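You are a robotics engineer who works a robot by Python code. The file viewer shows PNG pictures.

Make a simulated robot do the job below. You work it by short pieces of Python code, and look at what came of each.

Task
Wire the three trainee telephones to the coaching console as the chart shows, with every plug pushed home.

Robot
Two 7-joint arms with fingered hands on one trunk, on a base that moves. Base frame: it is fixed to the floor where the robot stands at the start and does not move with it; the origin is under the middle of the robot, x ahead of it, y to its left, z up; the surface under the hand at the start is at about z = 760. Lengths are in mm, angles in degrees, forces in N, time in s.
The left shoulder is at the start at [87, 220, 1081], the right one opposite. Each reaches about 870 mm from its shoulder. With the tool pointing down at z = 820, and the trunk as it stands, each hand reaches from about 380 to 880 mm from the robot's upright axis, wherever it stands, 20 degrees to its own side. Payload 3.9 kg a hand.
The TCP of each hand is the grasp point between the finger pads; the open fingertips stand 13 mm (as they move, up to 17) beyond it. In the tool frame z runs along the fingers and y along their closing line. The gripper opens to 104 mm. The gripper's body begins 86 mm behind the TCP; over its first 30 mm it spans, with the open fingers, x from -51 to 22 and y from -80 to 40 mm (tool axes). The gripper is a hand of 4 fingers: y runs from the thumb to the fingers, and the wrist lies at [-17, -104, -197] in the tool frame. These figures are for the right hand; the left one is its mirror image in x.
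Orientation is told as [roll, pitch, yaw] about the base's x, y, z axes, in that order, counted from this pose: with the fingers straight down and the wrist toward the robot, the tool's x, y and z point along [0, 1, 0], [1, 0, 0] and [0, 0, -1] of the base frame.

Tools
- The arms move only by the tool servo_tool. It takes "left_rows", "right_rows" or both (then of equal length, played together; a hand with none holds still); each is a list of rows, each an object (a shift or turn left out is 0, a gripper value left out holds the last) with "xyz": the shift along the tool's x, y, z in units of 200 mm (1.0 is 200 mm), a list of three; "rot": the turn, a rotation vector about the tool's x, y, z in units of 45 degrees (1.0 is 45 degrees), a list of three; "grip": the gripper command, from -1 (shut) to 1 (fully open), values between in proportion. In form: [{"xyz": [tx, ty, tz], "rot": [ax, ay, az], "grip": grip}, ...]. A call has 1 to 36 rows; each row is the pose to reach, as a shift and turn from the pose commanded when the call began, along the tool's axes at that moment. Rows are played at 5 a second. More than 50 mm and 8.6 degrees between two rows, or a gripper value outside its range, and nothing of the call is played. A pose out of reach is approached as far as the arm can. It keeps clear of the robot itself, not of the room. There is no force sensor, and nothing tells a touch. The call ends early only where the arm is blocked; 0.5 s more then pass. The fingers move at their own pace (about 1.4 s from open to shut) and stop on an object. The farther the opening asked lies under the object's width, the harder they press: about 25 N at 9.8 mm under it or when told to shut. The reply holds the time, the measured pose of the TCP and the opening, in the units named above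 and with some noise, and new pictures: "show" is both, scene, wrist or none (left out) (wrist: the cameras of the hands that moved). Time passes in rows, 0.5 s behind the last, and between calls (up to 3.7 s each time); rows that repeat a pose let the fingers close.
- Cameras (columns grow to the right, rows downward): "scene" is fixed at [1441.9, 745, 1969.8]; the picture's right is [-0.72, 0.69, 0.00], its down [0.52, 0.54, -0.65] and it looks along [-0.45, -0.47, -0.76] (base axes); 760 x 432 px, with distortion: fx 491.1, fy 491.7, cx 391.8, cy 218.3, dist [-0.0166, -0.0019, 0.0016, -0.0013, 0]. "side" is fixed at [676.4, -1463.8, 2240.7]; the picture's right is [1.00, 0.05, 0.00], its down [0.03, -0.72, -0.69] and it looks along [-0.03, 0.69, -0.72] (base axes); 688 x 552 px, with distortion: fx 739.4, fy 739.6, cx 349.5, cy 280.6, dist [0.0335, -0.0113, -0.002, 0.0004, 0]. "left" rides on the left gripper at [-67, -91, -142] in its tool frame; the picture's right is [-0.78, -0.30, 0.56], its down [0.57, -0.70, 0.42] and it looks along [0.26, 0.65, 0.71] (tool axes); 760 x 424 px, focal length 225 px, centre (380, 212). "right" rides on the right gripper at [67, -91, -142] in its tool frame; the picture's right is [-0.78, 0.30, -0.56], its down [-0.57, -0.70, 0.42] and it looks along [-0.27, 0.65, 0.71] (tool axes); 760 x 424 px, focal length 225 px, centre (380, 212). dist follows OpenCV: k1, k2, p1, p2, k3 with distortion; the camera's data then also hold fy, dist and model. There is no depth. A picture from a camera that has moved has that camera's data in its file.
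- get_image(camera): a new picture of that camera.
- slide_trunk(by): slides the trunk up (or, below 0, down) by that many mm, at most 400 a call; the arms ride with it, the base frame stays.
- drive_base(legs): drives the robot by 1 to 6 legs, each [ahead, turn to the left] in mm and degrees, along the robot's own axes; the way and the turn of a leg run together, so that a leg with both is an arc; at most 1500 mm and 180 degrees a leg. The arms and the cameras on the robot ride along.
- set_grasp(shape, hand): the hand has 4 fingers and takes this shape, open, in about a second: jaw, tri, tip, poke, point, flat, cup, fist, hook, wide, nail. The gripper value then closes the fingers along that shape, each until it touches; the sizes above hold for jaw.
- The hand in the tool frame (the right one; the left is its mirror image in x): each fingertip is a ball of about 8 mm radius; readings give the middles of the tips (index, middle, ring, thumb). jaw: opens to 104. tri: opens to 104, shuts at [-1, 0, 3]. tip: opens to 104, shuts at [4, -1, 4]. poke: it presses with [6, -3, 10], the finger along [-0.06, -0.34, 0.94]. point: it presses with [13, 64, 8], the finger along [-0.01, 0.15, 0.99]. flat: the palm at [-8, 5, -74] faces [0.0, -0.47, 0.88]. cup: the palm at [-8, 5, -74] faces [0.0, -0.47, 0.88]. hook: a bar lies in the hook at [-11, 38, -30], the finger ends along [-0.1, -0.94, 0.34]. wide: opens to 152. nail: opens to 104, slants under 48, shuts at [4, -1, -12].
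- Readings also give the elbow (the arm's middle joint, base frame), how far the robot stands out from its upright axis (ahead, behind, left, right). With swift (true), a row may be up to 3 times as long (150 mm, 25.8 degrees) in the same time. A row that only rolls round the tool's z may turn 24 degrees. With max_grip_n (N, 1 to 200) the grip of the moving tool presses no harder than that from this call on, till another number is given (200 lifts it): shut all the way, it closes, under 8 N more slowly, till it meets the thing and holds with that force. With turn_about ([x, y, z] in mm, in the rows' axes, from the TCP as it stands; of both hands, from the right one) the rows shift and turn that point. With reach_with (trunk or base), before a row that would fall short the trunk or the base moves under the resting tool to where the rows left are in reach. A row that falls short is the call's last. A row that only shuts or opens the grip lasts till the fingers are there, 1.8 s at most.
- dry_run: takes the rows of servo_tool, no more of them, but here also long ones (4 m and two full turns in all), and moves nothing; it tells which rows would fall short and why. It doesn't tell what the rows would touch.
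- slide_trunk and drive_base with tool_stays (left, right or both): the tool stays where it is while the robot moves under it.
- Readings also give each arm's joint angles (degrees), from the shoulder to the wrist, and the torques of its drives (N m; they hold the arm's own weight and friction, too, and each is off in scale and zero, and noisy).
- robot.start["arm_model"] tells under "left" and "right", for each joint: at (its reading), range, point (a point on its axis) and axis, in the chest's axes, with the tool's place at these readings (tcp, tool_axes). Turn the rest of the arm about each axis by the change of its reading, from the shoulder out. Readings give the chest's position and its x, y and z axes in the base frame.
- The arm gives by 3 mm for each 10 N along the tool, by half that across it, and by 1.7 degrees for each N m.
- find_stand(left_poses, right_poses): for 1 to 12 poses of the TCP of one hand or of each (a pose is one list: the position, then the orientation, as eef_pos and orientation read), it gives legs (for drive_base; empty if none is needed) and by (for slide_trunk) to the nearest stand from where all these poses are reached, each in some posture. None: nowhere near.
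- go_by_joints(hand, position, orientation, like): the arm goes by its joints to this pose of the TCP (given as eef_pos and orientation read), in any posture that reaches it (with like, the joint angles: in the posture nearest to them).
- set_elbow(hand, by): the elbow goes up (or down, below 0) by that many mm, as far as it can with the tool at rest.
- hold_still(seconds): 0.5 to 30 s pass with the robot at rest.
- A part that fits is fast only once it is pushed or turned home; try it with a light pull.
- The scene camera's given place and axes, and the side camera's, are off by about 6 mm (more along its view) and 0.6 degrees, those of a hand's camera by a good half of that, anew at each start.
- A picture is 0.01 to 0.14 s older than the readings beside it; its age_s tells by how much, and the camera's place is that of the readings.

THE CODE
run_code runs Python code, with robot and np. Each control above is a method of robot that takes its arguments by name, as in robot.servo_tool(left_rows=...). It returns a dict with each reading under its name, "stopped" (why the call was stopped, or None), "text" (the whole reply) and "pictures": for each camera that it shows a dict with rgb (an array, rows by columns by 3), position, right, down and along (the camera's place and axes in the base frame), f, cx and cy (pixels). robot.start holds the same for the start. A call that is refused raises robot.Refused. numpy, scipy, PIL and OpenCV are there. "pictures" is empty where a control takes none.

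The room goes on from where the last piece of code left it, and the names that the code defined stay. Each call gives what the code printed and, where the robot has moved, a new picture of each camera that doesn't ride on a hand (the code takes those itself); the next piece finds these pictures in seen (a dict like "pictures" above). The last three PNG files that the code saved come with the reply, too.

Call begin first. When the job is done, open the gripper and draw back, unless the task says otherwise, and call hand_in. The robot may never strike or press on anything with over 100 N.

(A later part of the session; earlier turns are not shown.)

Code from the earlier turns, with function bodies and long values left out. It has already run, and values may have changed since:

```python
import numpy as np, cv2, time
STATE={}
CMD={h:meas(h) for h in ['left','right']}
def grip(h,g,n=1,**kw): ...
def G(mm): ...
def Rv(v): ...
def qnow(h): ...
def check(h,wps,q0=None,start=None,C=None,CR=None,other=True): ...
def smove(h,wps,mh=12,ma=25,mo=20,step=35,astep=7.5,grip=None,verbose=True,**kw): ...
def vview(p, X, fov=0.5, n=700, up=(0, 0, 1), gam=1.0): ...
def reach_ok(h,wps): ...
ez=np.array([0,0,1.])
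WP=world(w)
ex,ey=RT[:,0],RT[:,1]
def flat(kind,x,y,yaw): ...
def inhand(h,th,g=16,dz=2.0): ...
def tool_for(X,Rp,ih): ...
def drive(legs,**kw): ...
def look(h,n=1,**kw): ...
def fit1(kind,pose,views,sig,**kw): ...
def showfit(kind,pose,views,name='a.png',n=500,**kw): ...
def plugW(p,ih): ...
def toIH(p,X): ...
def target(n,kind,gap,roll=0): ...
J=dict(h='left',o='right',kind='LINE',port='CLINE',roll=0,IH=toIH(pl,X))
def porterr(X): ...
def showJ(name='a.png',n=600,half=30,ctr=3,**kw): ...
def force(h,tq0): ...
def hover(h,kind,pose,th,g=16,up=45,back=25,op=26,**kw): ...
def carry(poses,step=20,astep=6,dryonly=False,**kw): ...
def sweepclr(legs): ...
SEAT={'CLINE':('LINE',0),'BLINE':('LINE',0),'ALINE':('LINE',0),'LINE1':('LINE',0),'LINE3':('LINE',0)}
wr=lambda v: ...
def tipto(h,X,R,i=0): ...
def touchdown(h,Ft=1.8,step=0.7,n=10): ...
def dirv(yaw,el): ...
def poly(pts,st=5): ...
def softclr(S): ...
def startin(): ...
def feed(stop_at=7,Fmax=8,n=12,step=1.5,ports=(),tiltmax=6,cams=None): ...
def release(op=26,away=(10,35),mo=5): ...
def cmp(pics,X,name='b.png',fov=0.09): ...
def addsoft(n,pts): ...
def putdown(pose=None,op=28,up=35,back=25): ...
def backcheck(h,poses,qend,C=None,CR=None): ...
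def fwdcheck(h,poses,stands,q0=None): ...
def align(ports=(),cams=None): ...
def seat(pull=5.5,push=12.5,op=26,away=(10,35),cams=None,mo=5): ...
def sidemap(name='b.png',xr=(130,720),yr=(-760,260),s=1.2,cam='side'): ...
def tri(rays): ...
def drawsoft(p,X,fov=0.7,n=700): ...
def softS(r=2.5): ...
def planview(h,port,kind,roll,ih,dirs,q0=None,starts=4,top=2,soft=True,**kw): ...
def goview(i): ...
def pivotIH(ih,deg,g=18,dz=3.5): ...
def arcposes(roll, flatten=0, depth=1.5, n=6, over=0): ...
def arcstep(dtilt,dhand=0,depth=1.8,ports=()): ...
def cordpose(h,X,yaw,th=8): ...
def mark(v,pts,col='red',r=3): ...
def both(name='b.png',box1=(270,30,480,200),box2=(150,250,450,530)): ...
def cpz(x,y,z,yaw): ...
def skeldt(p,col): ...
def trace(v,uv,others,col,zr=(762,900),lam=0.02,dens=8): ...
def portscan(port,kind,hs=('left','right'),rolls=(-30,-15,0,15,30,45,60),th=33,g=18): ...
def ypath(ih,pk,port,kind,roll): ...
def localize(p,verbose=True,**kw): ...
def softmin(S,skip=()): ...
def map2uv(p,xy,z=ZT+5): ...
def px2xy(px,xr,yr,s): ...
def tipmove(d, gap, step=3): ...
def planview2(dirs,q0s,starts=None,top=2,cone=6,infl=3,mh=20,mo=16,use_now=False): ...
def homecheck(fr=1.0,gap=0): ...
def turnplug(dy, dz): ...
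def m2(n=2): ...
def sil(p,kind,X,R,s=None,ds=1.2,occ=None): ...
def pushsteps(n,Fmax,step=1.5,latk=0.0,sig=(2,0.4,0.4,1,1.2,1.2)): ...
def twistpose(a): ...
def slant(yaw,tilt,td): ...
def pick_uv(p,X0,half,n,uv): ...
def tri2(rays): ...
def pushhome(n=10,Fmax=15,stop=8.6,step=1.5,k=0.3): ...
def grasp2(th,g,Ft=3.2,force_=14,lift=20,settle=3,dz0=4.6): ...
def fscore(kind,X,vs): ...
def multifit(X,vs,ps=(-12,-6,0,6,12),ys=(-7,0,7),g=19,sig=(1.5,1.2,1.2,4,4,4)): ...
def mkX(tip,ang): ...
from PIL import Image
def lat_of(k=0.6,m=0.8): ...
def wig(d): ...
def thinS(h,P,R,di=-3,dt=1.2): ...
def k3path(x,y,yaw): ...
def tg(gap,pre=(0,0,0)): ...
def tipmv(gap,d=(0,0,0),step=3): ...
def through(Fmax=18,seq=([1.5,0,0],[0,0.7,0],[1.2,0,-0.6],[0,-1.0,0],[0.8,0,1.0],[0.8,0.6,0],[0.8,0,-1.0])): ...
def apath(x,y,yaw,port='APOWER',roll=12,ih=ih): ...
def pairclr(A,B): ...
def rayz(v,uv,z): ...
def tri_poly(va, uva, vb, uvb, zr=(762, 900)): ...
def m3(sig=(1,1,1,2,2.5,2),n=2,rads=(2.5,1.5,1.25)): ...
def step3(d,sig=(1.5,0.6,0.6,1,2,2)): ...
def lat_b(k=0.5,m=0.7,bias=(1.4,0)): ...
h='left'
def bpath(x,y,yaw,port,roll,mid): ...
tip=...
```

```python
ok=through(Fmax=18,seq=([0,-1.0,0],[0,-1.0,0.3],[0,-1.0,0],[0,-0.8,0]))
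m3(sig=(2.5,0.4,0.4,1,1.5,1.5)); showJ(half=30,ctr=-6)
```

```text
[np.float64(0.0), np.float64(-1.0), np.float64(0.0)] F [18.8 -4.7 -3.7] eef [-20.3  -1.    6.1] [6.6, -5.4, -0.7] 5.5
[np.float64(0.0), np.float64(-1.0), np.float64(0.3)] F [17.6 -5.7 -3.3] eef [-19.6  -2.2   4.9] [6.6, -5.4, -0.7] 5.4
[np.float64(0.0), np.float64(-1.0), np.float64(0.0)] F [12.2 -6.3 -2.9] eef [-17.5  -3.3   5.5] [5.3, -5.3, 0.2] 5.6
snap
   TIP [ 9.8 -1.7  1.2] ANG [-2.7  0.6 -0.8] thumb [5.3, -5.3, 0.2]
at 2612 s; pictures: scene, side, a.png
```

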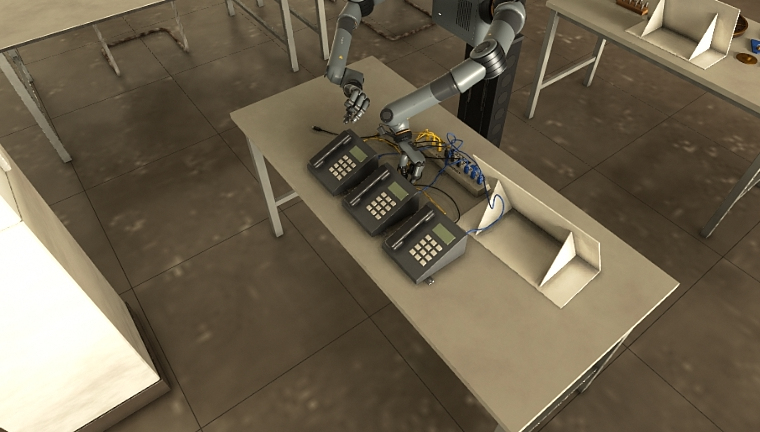

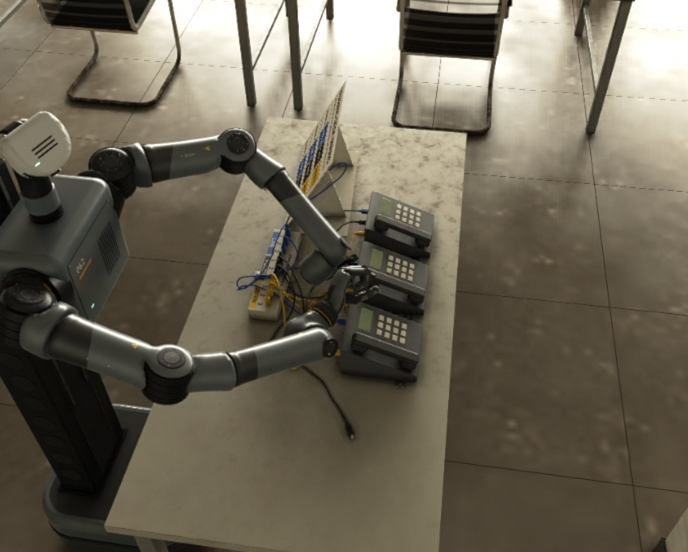

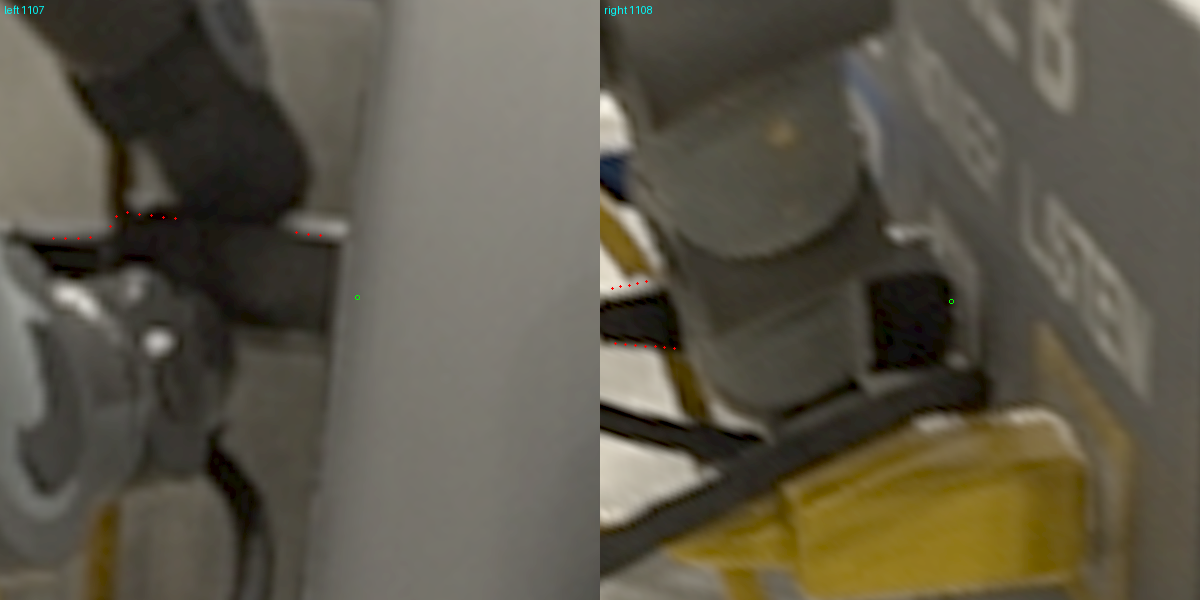

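```python
wig([0,0.8,0.5])
J['X']=mkX([9,0,0],[-2,0,0])
seat(push=16,pull=5.5,op=18,away=(6,30))
```

```text
[0, 0.8, 0.5] F [13.  -4.1 -4.3] eef [-17.6  -3.3   5.5] [5.3, -5.3, 0.2] 5.6
forces [np.float64(17.1), np.float64(-4.6), np.float64(15.1)]
away (6.7, 8, 'phB') 37
fit POWER [(1112, 14, 21), (1113, 54, 92)] dx [ 1.05  0.37 -0.44  5.23  0.22  0.46] sd [0.2  0.2  0.12 3.   0.59 0.83] {}
SEATED gap 0.55 (array([ 9.95,  0.55, -0.52]), array([5.23, 0.22, 0.46]))
at 2626 s; pictures: scene, side, a.png, b.png
```

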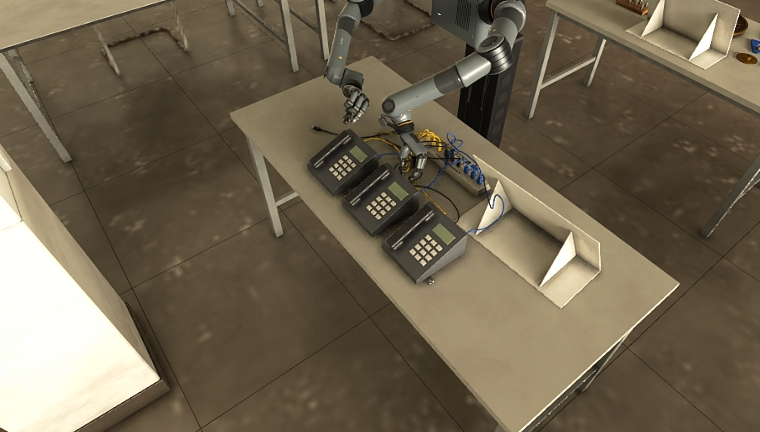

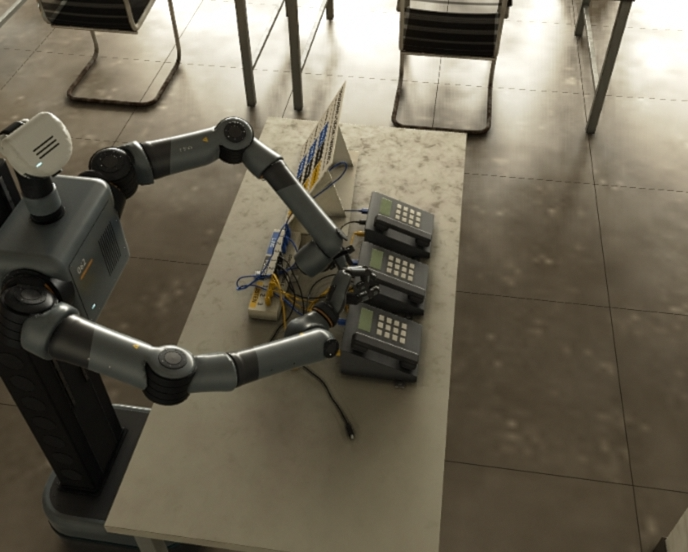

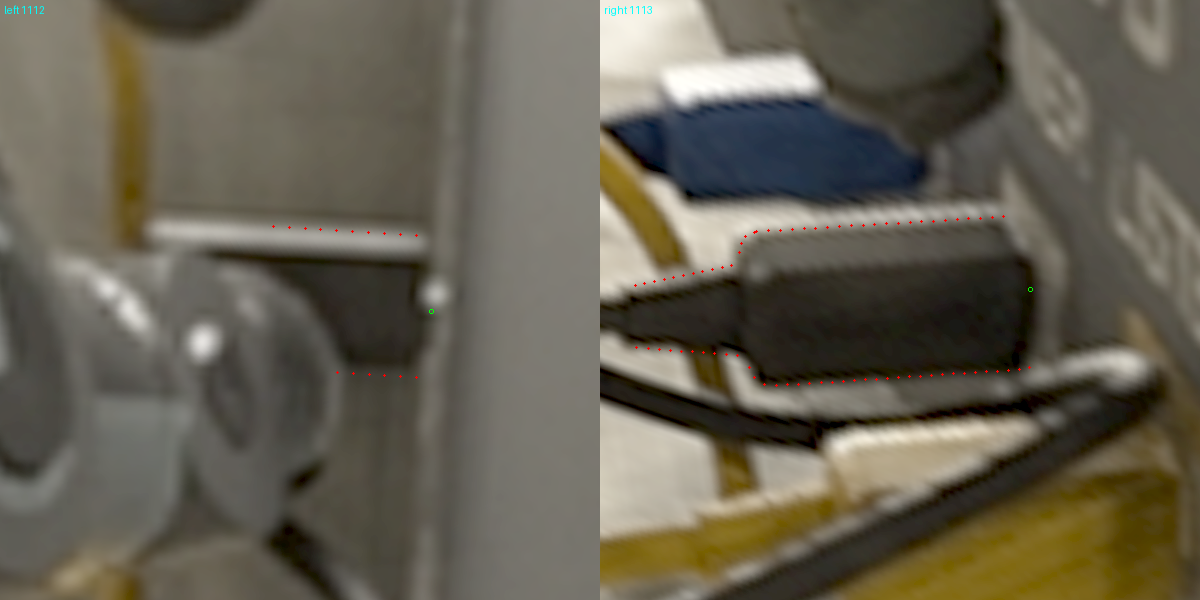

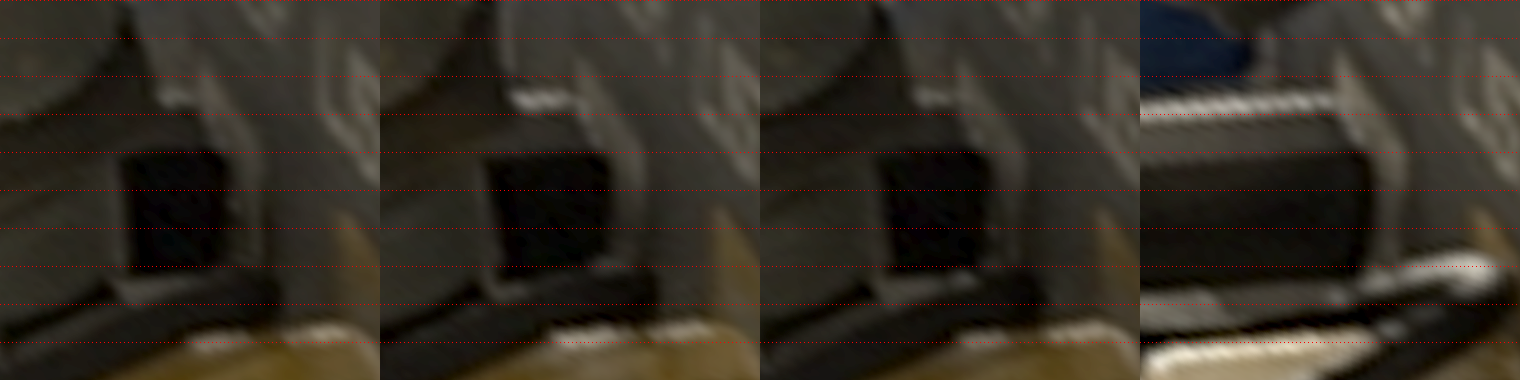

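```python
SEAT['BPOWER']=('POWER',10)
P2,R2=CMD['right']; w=[(P2+np.array([-40,-200,70.]),R2),(np.array([520,-800,1080.]),Rv([0,0,-25])@R2)]; print(check('right',w),reach_ok('right',w)); smove('right',w,verbose=False)
P1,R1=CMD['left']; w=[(P1+np.array([-8,0,40.]),R1),(P1+np.array([-45,-60,120.]),R1),(P1+np.array([-70,-210,115.]),Rv([0,0,-15])@R1)]; print(check('left',w)); smove('left',w,mh=5,step=15,verbose=False)
pl=look('left',2)
v2=vview(pl,WP['CPOWER']-ex*60,fov=0.9,n=900,gam=0.6,up=ex)
Image.fromarray(v2['rgb']).save('a.png')
sidemap('b.png',(300,760),(-600,200),1.6)
```

```text
{'hand': (80.8, 36, 'phC'), 'arm': (156.9, 9, 'hsC'), 'marg': 2, 'ikerr': np.float64(9.5), 'other': 45, 'self': 215, 'q': array([ 113.,  101., -145.,   91., -113.,  -57.,  170.])} True
{'hand': (12.4, 8, 'phB'), 'arm': (151.2, 9, 'bLISTEN3'), 'marg': 10, 'ikerr': np.float64(0.2), 'other': 327, 'self': 229, 'q': array([  94.,   45.,  -93.,   96., -115.,  105.,   -5.])}
loc 1114 left {'tC': 3, 'kC': 12} out 1 med 0.09 d [ 0.57  0.29  0.1   0.03 -0.07  0.  ]
at 2636 s; pictures: scene, side, a.png, b.png
```

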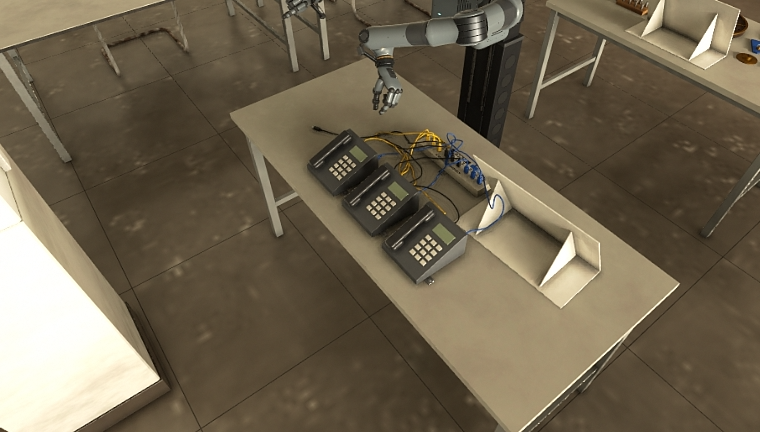

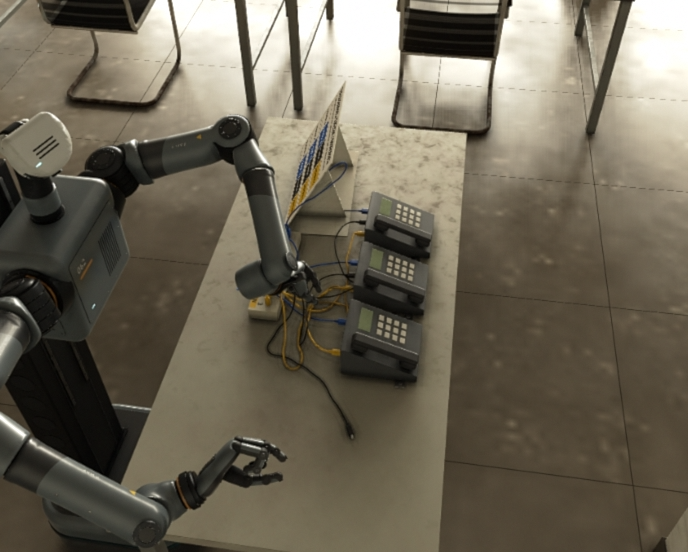

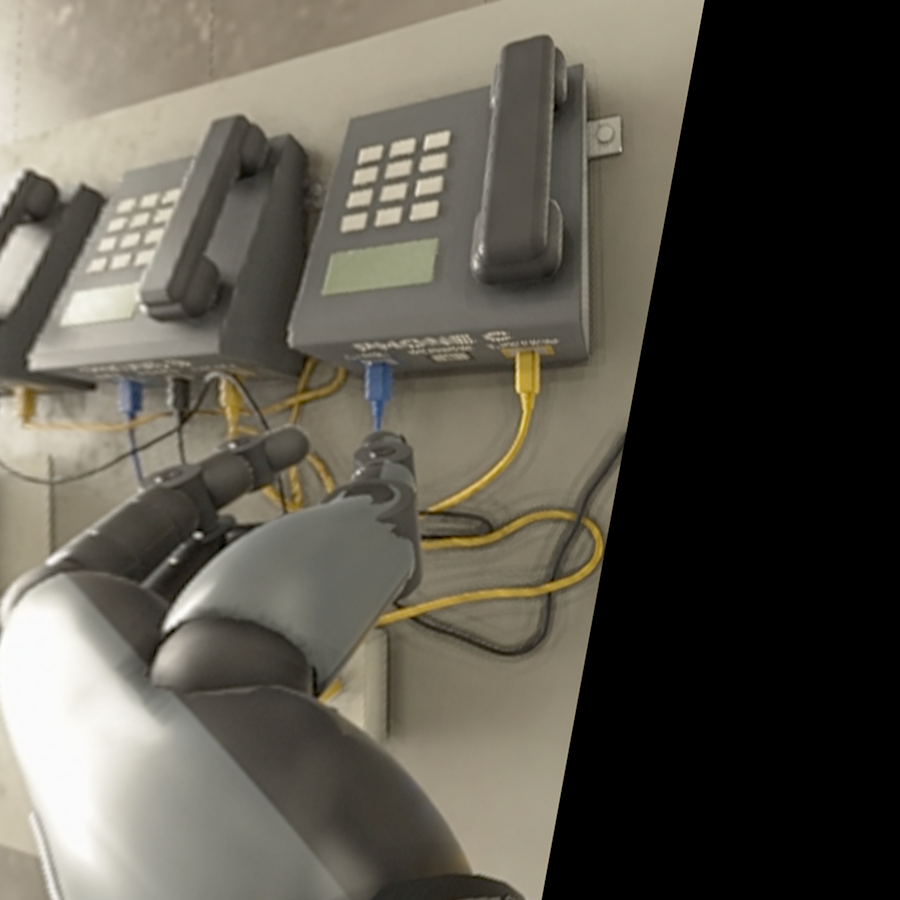

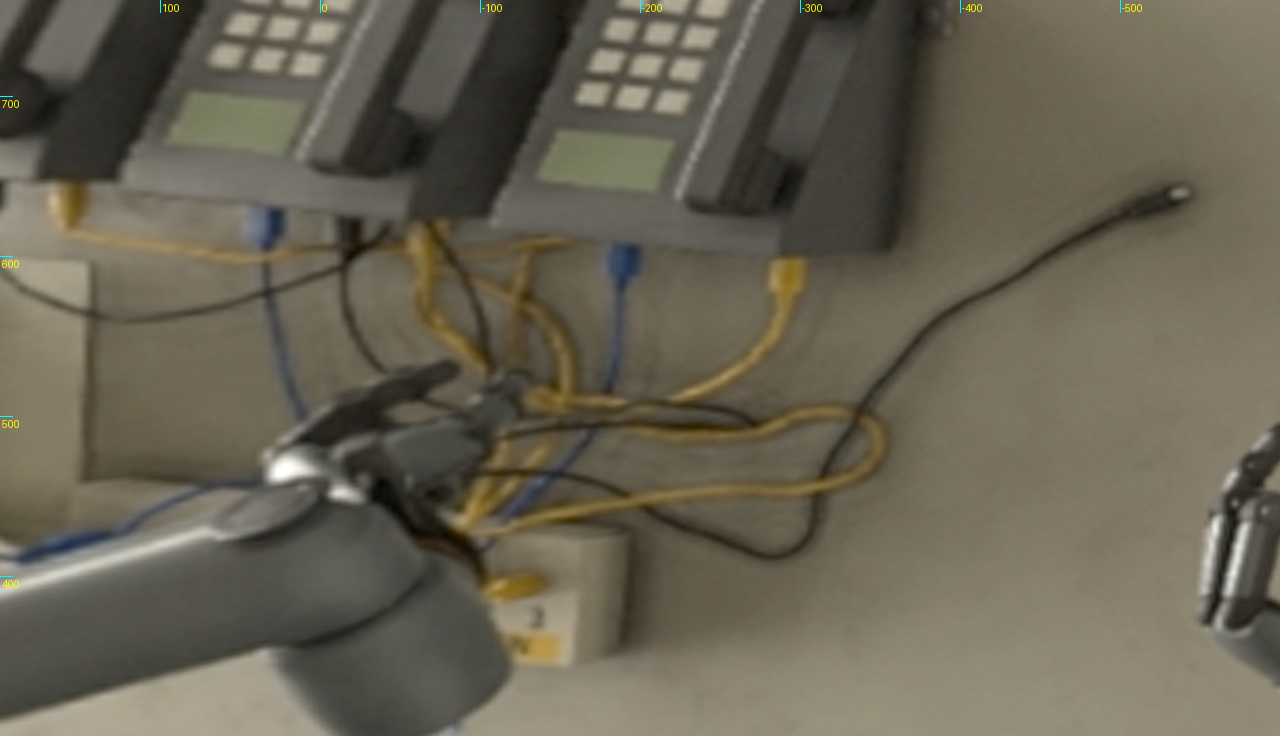

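```python
print(sweepclr([[50.,0.]]))
drive([[50.,0.]])
ihp=inhand(h,27,19,2.8); Pp,Rp_=tool_for(*flat('POWER',638,-537,-67),ihp)
w=[(np.array([560,-400,960.]),Rv([0,0,-25])@CMD[h][1]),(Pp+np.array([-15,30,110.]),Rp_)]; print(check(h,w),reach_ok(h,w),check(h,w+[(Pp,Rp_)]))
smove(h,w,grip=G(17))
hover(h,'POWER',flat('POWER',638,-537,-67),27,19,op=17)
```

```text
((76.7, 8, 'hsC'), (13, -339, -6))
drive None [10.3, -340.2, -6.4] [11.7, -339.3, 1170.5]
{'hand': (77.3, 25, 'hsC'), 'arm': (214.2, 9, 'hsC'), 'marg': 13, 'ikerr': np.float64(0.0), 'other': 209, 'self': 206, 'q': array([  92.,   25.,  -93.,   76., -121.,   71.,  -39.])} True {'hand': (-0.0, 0, 'table'), 'arm': (149.5, 9, 'phC'), 'marg': 13, 'ikerr': np.float64(0.0), 'other': 208, 'self': 185, 'q': array([  82.,    9.,  -96.,   54., -127.,   62.,  -41.])}
left at [614.7, -484.4, 879.1] [-25.9, 7.2, 43.4] err [ 1.08  0.65 -1.67] [ 0.43 -0.2   0.05] q [92.1, 24.7, -93.3, 76.0, -120.8, 71.0, -39.4] gap 15.3
   clr (77.3, 25, 'hsC') (214.2, 9, 'hsC') now arm (213.0, 9, 'hsC')
loc 1115 left no features
fit POWER [(1115, 54, 88)] dx [-3.13  2.54  0.04 -0.39 -0.35 -3.99] sd [0.19 0.14 0.3  0.97 0.97 0.52] {}
plug [ 638.34 -533.43  766.41] [ -0.37  -0.37 -70.99] q [  86.6   18.4  -96.1   67.7 -125.    66.2  -37.8]
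at 2641 s; pictures: scene, side, a.png
```

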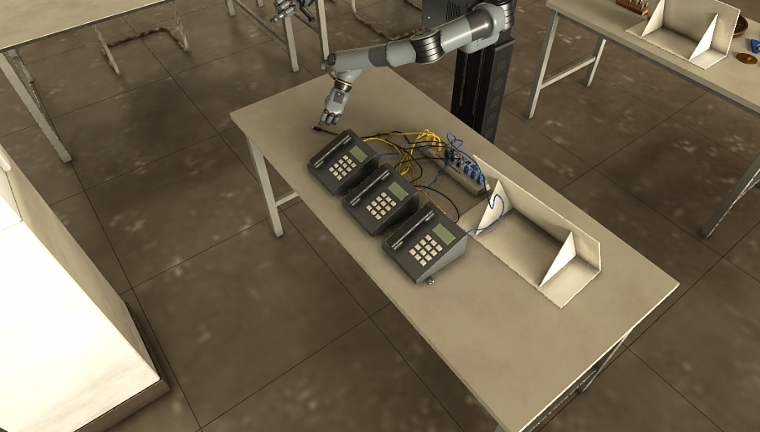

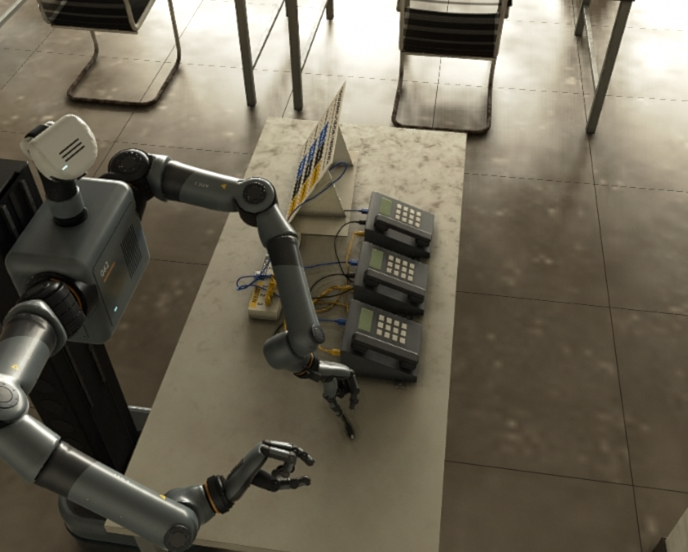

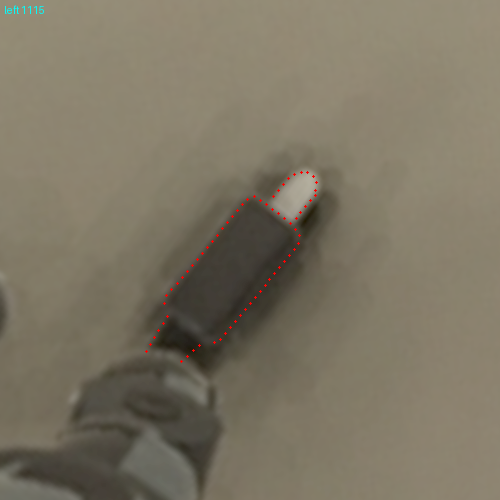

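```python
grip(h,G(17),2,max_grip_n=13)
grasp2(22,20,force_=13)
```

```text
down 0.7 F [ 0.7 -2.2 -3.7]
closed 6.8 [ -7.9  10.5   4.3  -0.2 -12.    2. ] tips z [np.float64(771.0), np.float64(772.6)] F [ 0.  -1.1 -1.1]
fit POWER [(1118, 61, 75)] dx [-0.58  0.58  0.47 -3.39  1.77 -0.09] sd [0.16 0.31 0.75 2.19 2.21 1.01] {}
held 6.8 [ -7.9  10.5   4.3  -0.2 -12.    2. ] tips in plug [array([-19.1,  12. ,   3.6]), array([-18.6, -11.9,   3.9])] [ -3.38   2.   -71.09]
at 2653 s; pictures: scene, side, a.png
```

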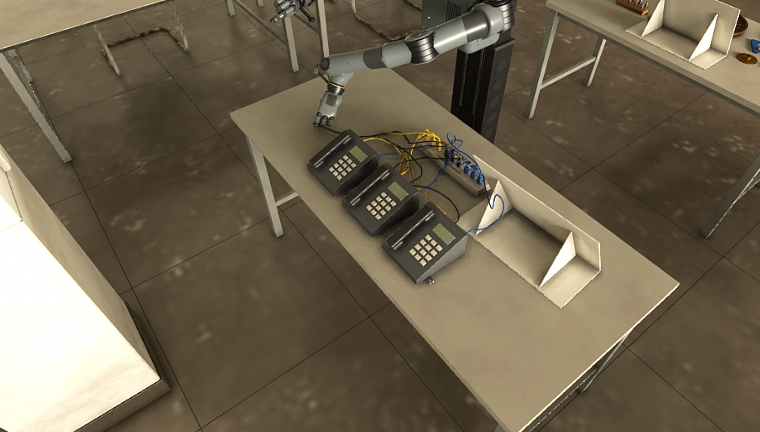

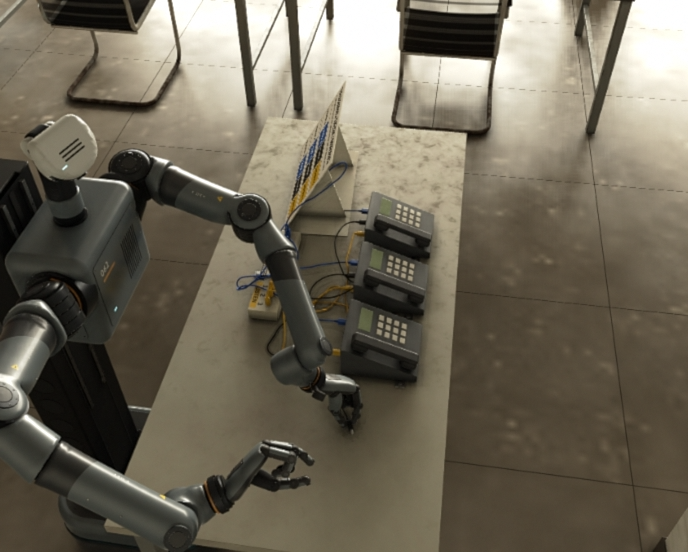

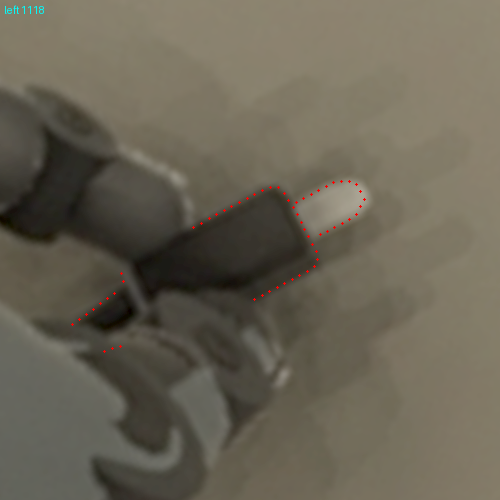

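```python
J.update(port='CPOWER',roll=5)
Xa,Ra=target('CPOWER','POWER',8,5)
ps=[(np.array([610,-500,850.]),Rv([0,0,-62])),(np.array([555,-420,905.]),Rv([0,0,-38])),(Xa+np.array([-22,-40,100.]),Rv([0,0,-12])@Rv([5,0,0])),(Xa+ez*45,Ra)]
carry(ps,dryonly=True); carry(ps,step=14,mh=10)
p=look(h,2); X=fit1('POWER',plugW(p,J['IH']),[p],(2,1.5,1.5,3,5,6),rads=(4,3,2,1.5,1.25)); print([a.round(1) for a in porterr(X)])
J['X']=X; J['IH']=toIH(p,X); J['vs']=[p]
showfit('POWER',X,[p],'a.png',n=700,half=70,extra=[WP['CPOWER']],gam=0.6)
sidemap('b.png',(300,760),(-600,200),1.6)
```

```text
{'hand': (27.0, 8, 'phC'), 'arm': (156.4, 9, 'hsC'), 'marg': 8, 'ikerr': np.float64(0.0), 'other': 204, 'self': 193, 'q': array([  86.,   33.,  -98.,   80., -110.,  103.,    5.])} True
left at [570.4, -265.8, 847.9] [-26.2, -1.5, 104.5] err [ 0.13  0.42 -0.37] [ 0.2  -0.15 -0.15] q [90.4, 32.3, -104.4, 79.9, -104.4, 98.6, 5.9] gap 6.8
   clr (27.0, 8, 'phC') (156.4, 9, 'hsC') now arm (156.8, 9, 'hsC')
loc 1119 left {'tC': 1, 'kC': 12} out 3 med 0.08 d [ 0.43 -0.22 -0.42  0.01  0.01  0.06]
fit POWER [(1119, 48, 66)] dx [ 1.06 -0.2   0.91 -3.78 -1.98  1.27] sd [0.22 0.52 1.11 2.63 4.34 2.28] {}
[array([-5.9,  5. , 45.3]), array([-3.6, -2.1,  1.2])]
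at 2659 s; pictures: scene, side, a.png, b.png
```

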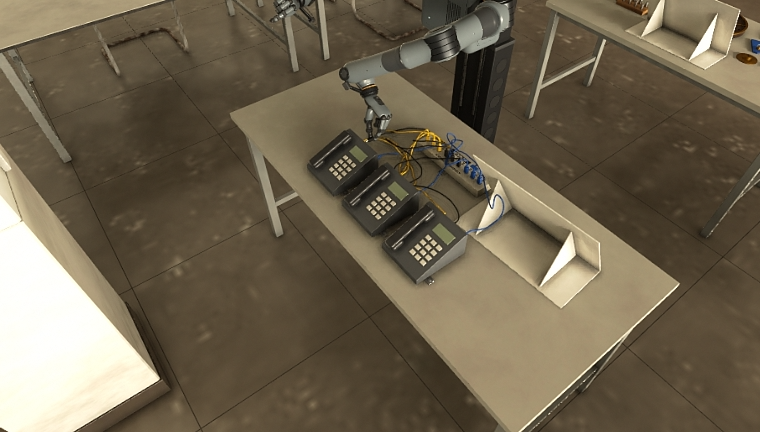

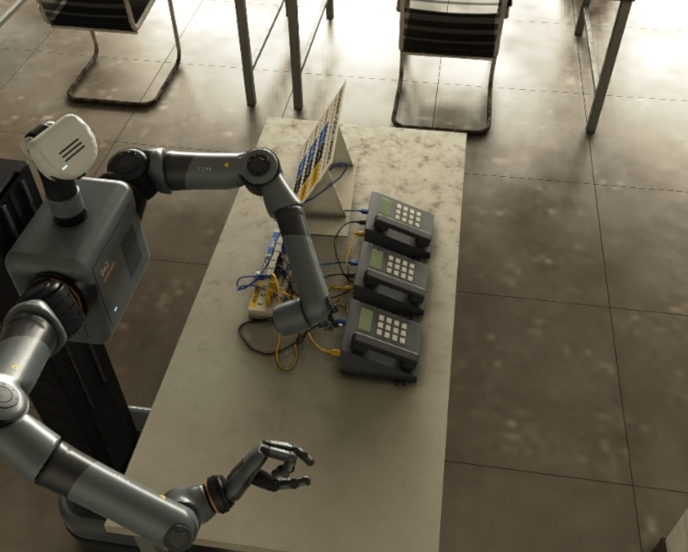

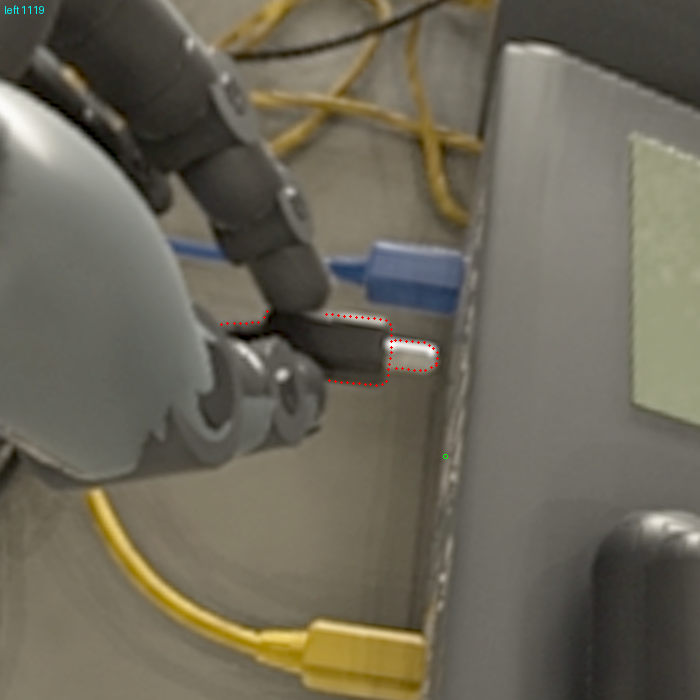

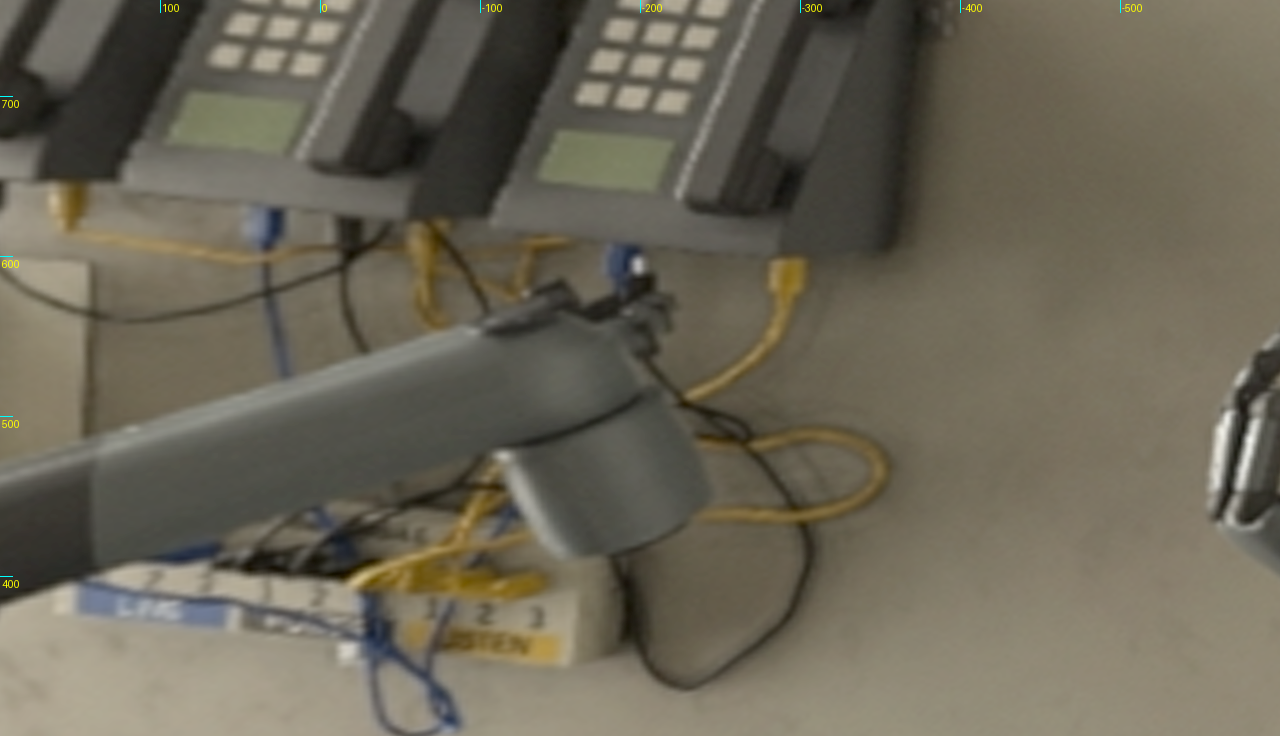

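```python
addsoft('K2',[(413,-59,830),(430,-90,860),(450,-150,830),(400,-200,775),(335,-225,764),(370,-290,764),(440,-305,770),(490,-290,790),(540,-265,800),(572,-265,799)])
VW=planview2([(-105,20),(-115,18),(-100,25)],[qnow('right'),np.array([73,27,-83,57,-117,-32,156.]),np.array([60,50,-85,90,-80,-30,110.])])
```

```text
0 (-105, 20) cost 5.22 pen 0.5 L 223 yaw -116 el 15 sep 44 [ 699. -418.  859.] [68, 44, -98, 69, -92, -31, 161] (33.9, 'phC') (142, 'Y2', 36)
  1 (-105, 20) cost 5.36 pen 0.0 L 365 yaw -100 el 18 sep 39 [ 708. -562.  819.] [98, 35, -131, 69, -104, 14, 123] (26.3, 'table') (193, 'Y3', 28)
  2 (-115, 18) cost 5.09 pen 0.0 L 274 yaw -113 el 17 sep 42 [ 676. -444.  931.] [69, 53, -97, 77, -104, -43, 159] (90.4, 'hsC') (192, 'Y2', 36)
  3 (-115, 18) cost 5.15 pen 0.2 L 261 yaw -113 el 18 sep 41 [ 691. -442.  894.] [86, 46, -122, 75, -80, -43, 160] (66.6, 'hsC') (182, 'Y2', 36)
  4 (-100, 25) cost 5.24 pen 0.0 L 316 yaw -111 el 26 sep 33 [ 669. -453.  986.] [75, 62, -94, 87, -111, -33, 159] (135.5, 'hsC') (238, 'Y3', 1)
  5 (-100, 25) cost 5.42 pen 0.0 L 377 yaw -101 el 20 sep 37 [ 715. -561.  876.] [79, 51, -93, 85, -148, 34, 127] (73.3, 'table') (205, 'Y3', 28)
at 2659 s; pictures: none, as the robot has not moved
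```

```python
P2,R2,q2=VW[2]; w=[(P2+np.array([-20,-120,60.]),R2),(P2,R2)]
c=check('right',w); print(c,reach_ok('right',w))
smove('right',w)
m3(sig=(2,2,2,3,4,4),n=3,rads=(3,2,1.5,1.25))
tq0=np.array(STATE[h+'_joint torques'])
tipmv(5,(0,0,12),step=5); m3(sig=(1.5,1.5,1.5,2,4,3)); print(force(h,tq0).round(1))
tipmv(4,(0,0,0),step=3); m3(sig=(1.5,1.5,1.5,2,4,3)); print(force(h,tq0).round(1))
showJ(half=40,ctr=-5)
```

```text
{'hand': (90.4, 0, 'hsC'), 'arm': (151.4, 9, 'table'), 'marg': 2, 'ikerr': np.float64(4.4), 'other': 52, 'self': 236, 'q': array([  90.,   45., -131.,   77.,  -79.,  -61.,  159.])} True
right at [674.8, -444.4, 930.2] [-55.3, -48.0, 83.8] err [-1.35  0.04 -0.42] [ 0.24  0.02 -0.07] q [79.0, 50.3, -113.2, 76.8, -92.2, -51.2, 157.5] gap 15.1
   clr (90.4, 0, 'hsC') (151.4, 9, 'table') now arm (147.8, 9, 'table')
   TIP [-6.8  5.  45.3] ANG [-3.6 -1.6  1.6] thumb [-0.2, -12.0, 2.0]
   clr (19.0, 10, 'pCLISTEN') other 40
   TIP [-5.4 -0.2  9.9] ANG [-3.5  1.2  2.1] thumb [-0.2, -12.0, 2.0]
[-0.3 -0.1  0.5]
   clr (12.9, 10, 'pCLISTEN') other 40
   TIP [-3.4 -0.2 -0.1] ANG [-2.8  0.6 -0.4] thumb [-0.2, -12.0, 2.0]
[ 0.1  0.  -0.1]
at 2666 s; pictures: scene, side, a.png
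```

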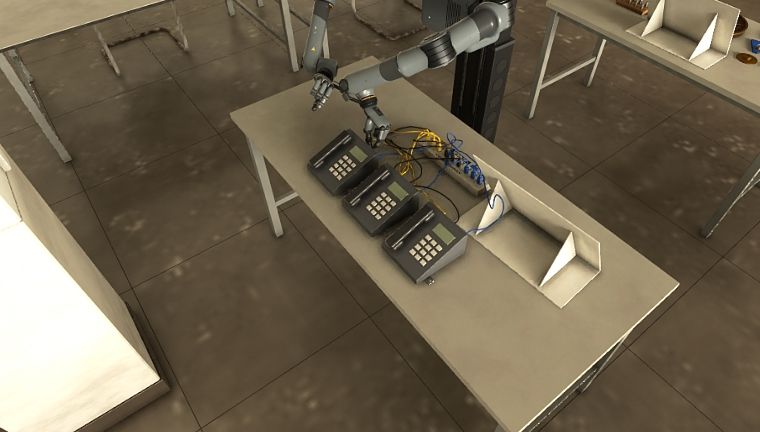

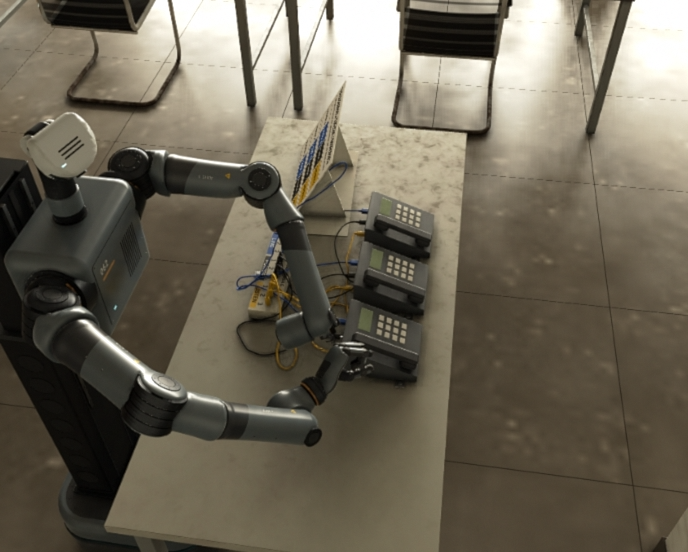

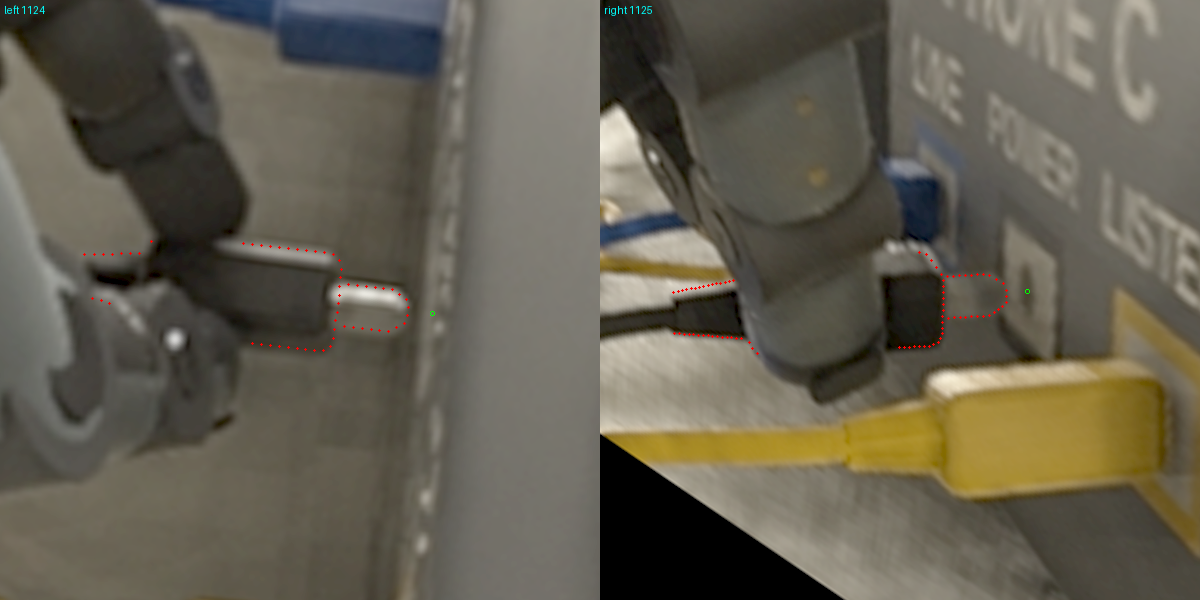

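```python
turnplug(0,2.5); m3()
startin()
tip,ang=porterr(J['X']); step3([max(1.0,-tip[0]-1.0),*np.clip(-tip[1:]*0.7,-1,1)],sig=(1.2,1,1,1,2,2))
tip,ang=porterr(J['X']); step3([1.6,*np.clip(-tip[1:]*0.6,-0.6,0.6)],sig=(1.2,1,1,1,2,2))
for k in range(3):
    tip,ang=porterr(J['X'])
    if J['F'][0]>4 and tip[0]<1.3: print('jam'); break
    step3([1.6,*lat_b(0.4,0.5,(0,-1))])
showJ(half=30,ctr=-6)
```

```text
turn clr (10.7, 10, 'pCLISTEN') 35
   TIP [-4.   0.5 -0.6] ANG [-3.1  1.3  3.4] thumb [-0.2, -12.0, 2.0]
   TIP [-0.3  0.3 -0.6] ANG [-3.2  2.7  6.2] thumb [-0.1, -13.8, 3.2]
      adv 3.0 F [0.9 0.2 0.1] gap 7.7 eef [-32.8  -4.8   5.3]
   TIP [ 0.3  0.5 -0.7] ANG [-3.5  5.2  6.6] thumb [-0.2, -13.9, 3.1]
      adv 4.6 F [1.8 0.3 0.2] gap 7.7 eef [-32.6  -3.5   6.3]
   TIP [ 0.9  0.5 -0.9] ANG [-3.6  3.6  5.7] thumb [0.3, -11.6, 3.4]
      adv 6.2 F [ 2.2 -0.3 -0.5] gap 7.8 eef [-31.5  -3.9   6.8]
   TIP [ 1.4  0.8 -0.9] ANG [-3.7  4.1  5.7] thumb [0.8, -10.8, 2.8]
      adv 7.8 F [ 3.7 -0.1 -0.7] gap 5.4 eef [-30.5  -3.3   6.3]
   TIP [ 2.   1.  -1.2] ANG [-3.8  4.1  4.4] thumb [0.8, -10.8, 2.8]
      adv 9.4 F [ 5. -0. -1.] gap 5.4 eef [-29.6  -2.9   5.1]
at 2675 s; pictures: scene, side, a.png
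```

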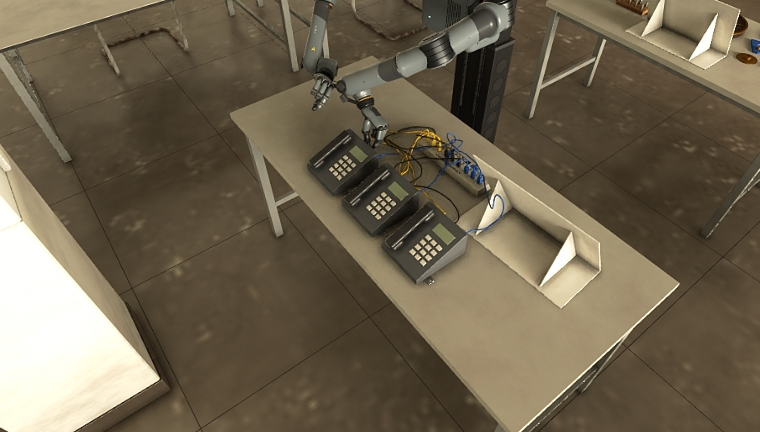

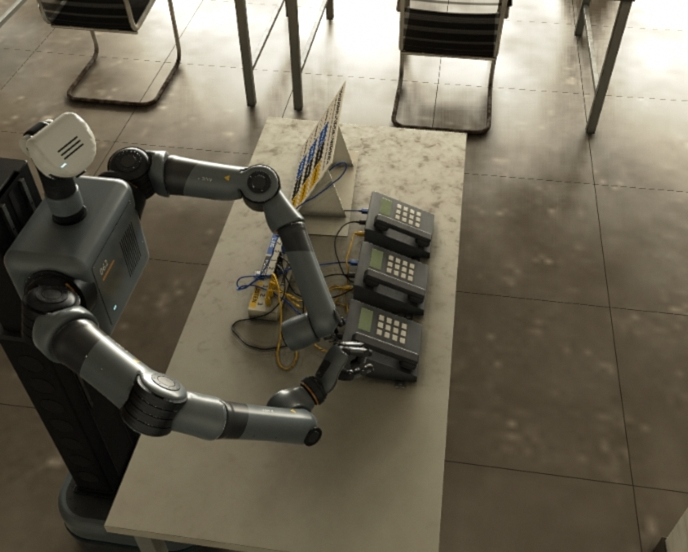

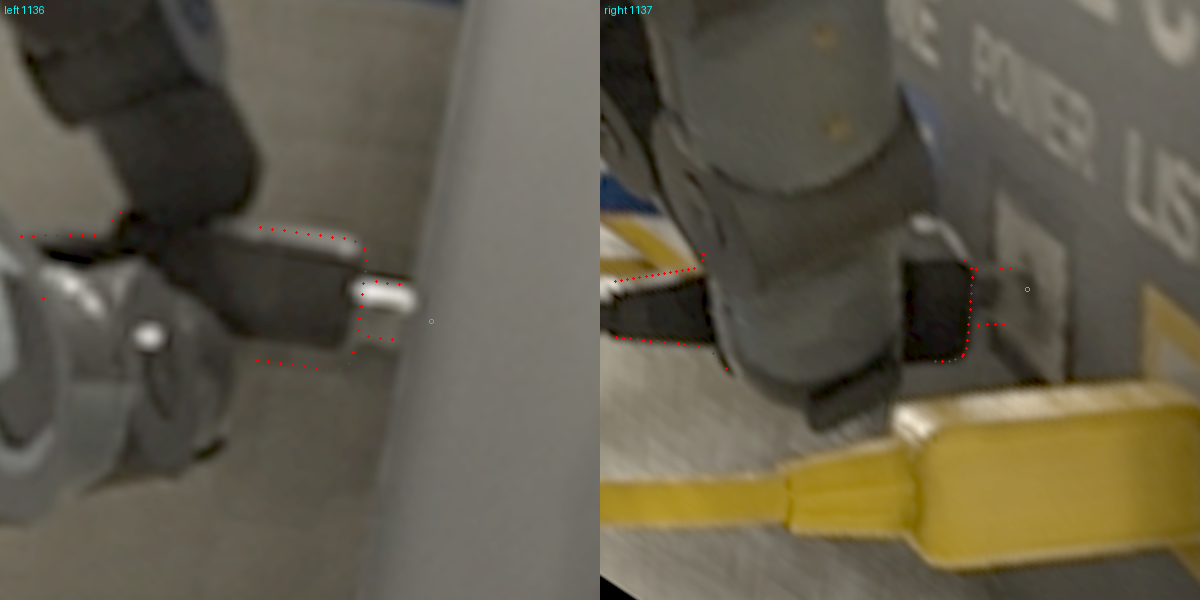

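```python
step3([0.3,0.5,-1.0],sig=(1.5,0.5,0.5,1,2,2))
print(grip('left',-1,2,max_grip_n=18))
step3([1.0,*lat_b(0.6,0.9,(0,-1))],sig=(1.5,0.5,0.5,1,2,2))
for k in range(7):
    Fp=J['F'][0]
    tip,ang=step3([1.7,*lat_b(0.5,0.7,(0,-1.5))],sig=(2,0.4,0.4,1,1.5,1.5))
    if J['F'][0]>13 or tip[0]>8 or np.linalg.norm(ang[1:])>7 or J['F'][0]<Fp-1.5: break
showJ(half=30,ctr=-6)
```

```text
TIP [ 2.6  1.3 -1.4] ANG [-4.   2.4  4.5] thumb [0.8, -10.8, 2.8]
      adv 9.7 F [ 5.1  0.6 -1.4] gap 7.7 eef [-28.9  -2.1   4.2]
7.8
   TIP [ 2.8  1.5 -1.3] ANG [-4.2  2.2  4.1] thumb [1.4, -10.5, 1.2]
      adv 10.7 F [ 5.9  1.  -1.4] gap 7.7 eef [-30.4  -2.2   3.9]
   TIP [ 3.6  1.9 -1.4] ANG [-4.4  2.2  4.1] thumb [1.4, -10.5, 1.2]
      adv 12.4 F [ 8.6  0.8 -2. ] gap 7.1 eef [-26.8  -0.8   4.7]
   TIP [ 4.3  2.  -1.5] ANG [-4.4  2.3  4.5] thumb [1.4, -10.5, 1.2]
      adv 14.1 F [10.2  1.  -1.9] gap 7.1 eef [-26.6  -0.6   4.8]
   TIP [ 4.8  2.6 -2.1] ANG [-4.5  1.9  5.2] thumb [0.9, -10.7, 2.1]
      adv 15.8 F [12.5  2.3 -2. ] gap 7.6 eef [-26.8  -0.3   2.7]
   TIP [ 8.   3.3 -2.7] ANG [-4.5  1.8  6.3] thumb [-0.2, -11.1, 3.4]
      adv 17.5 F [10.4  3.6 -2.9] gap 7.7 eef [-24.1  -1.6   2.5]
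at 2682 s; pictures: scene, side, a.png
```

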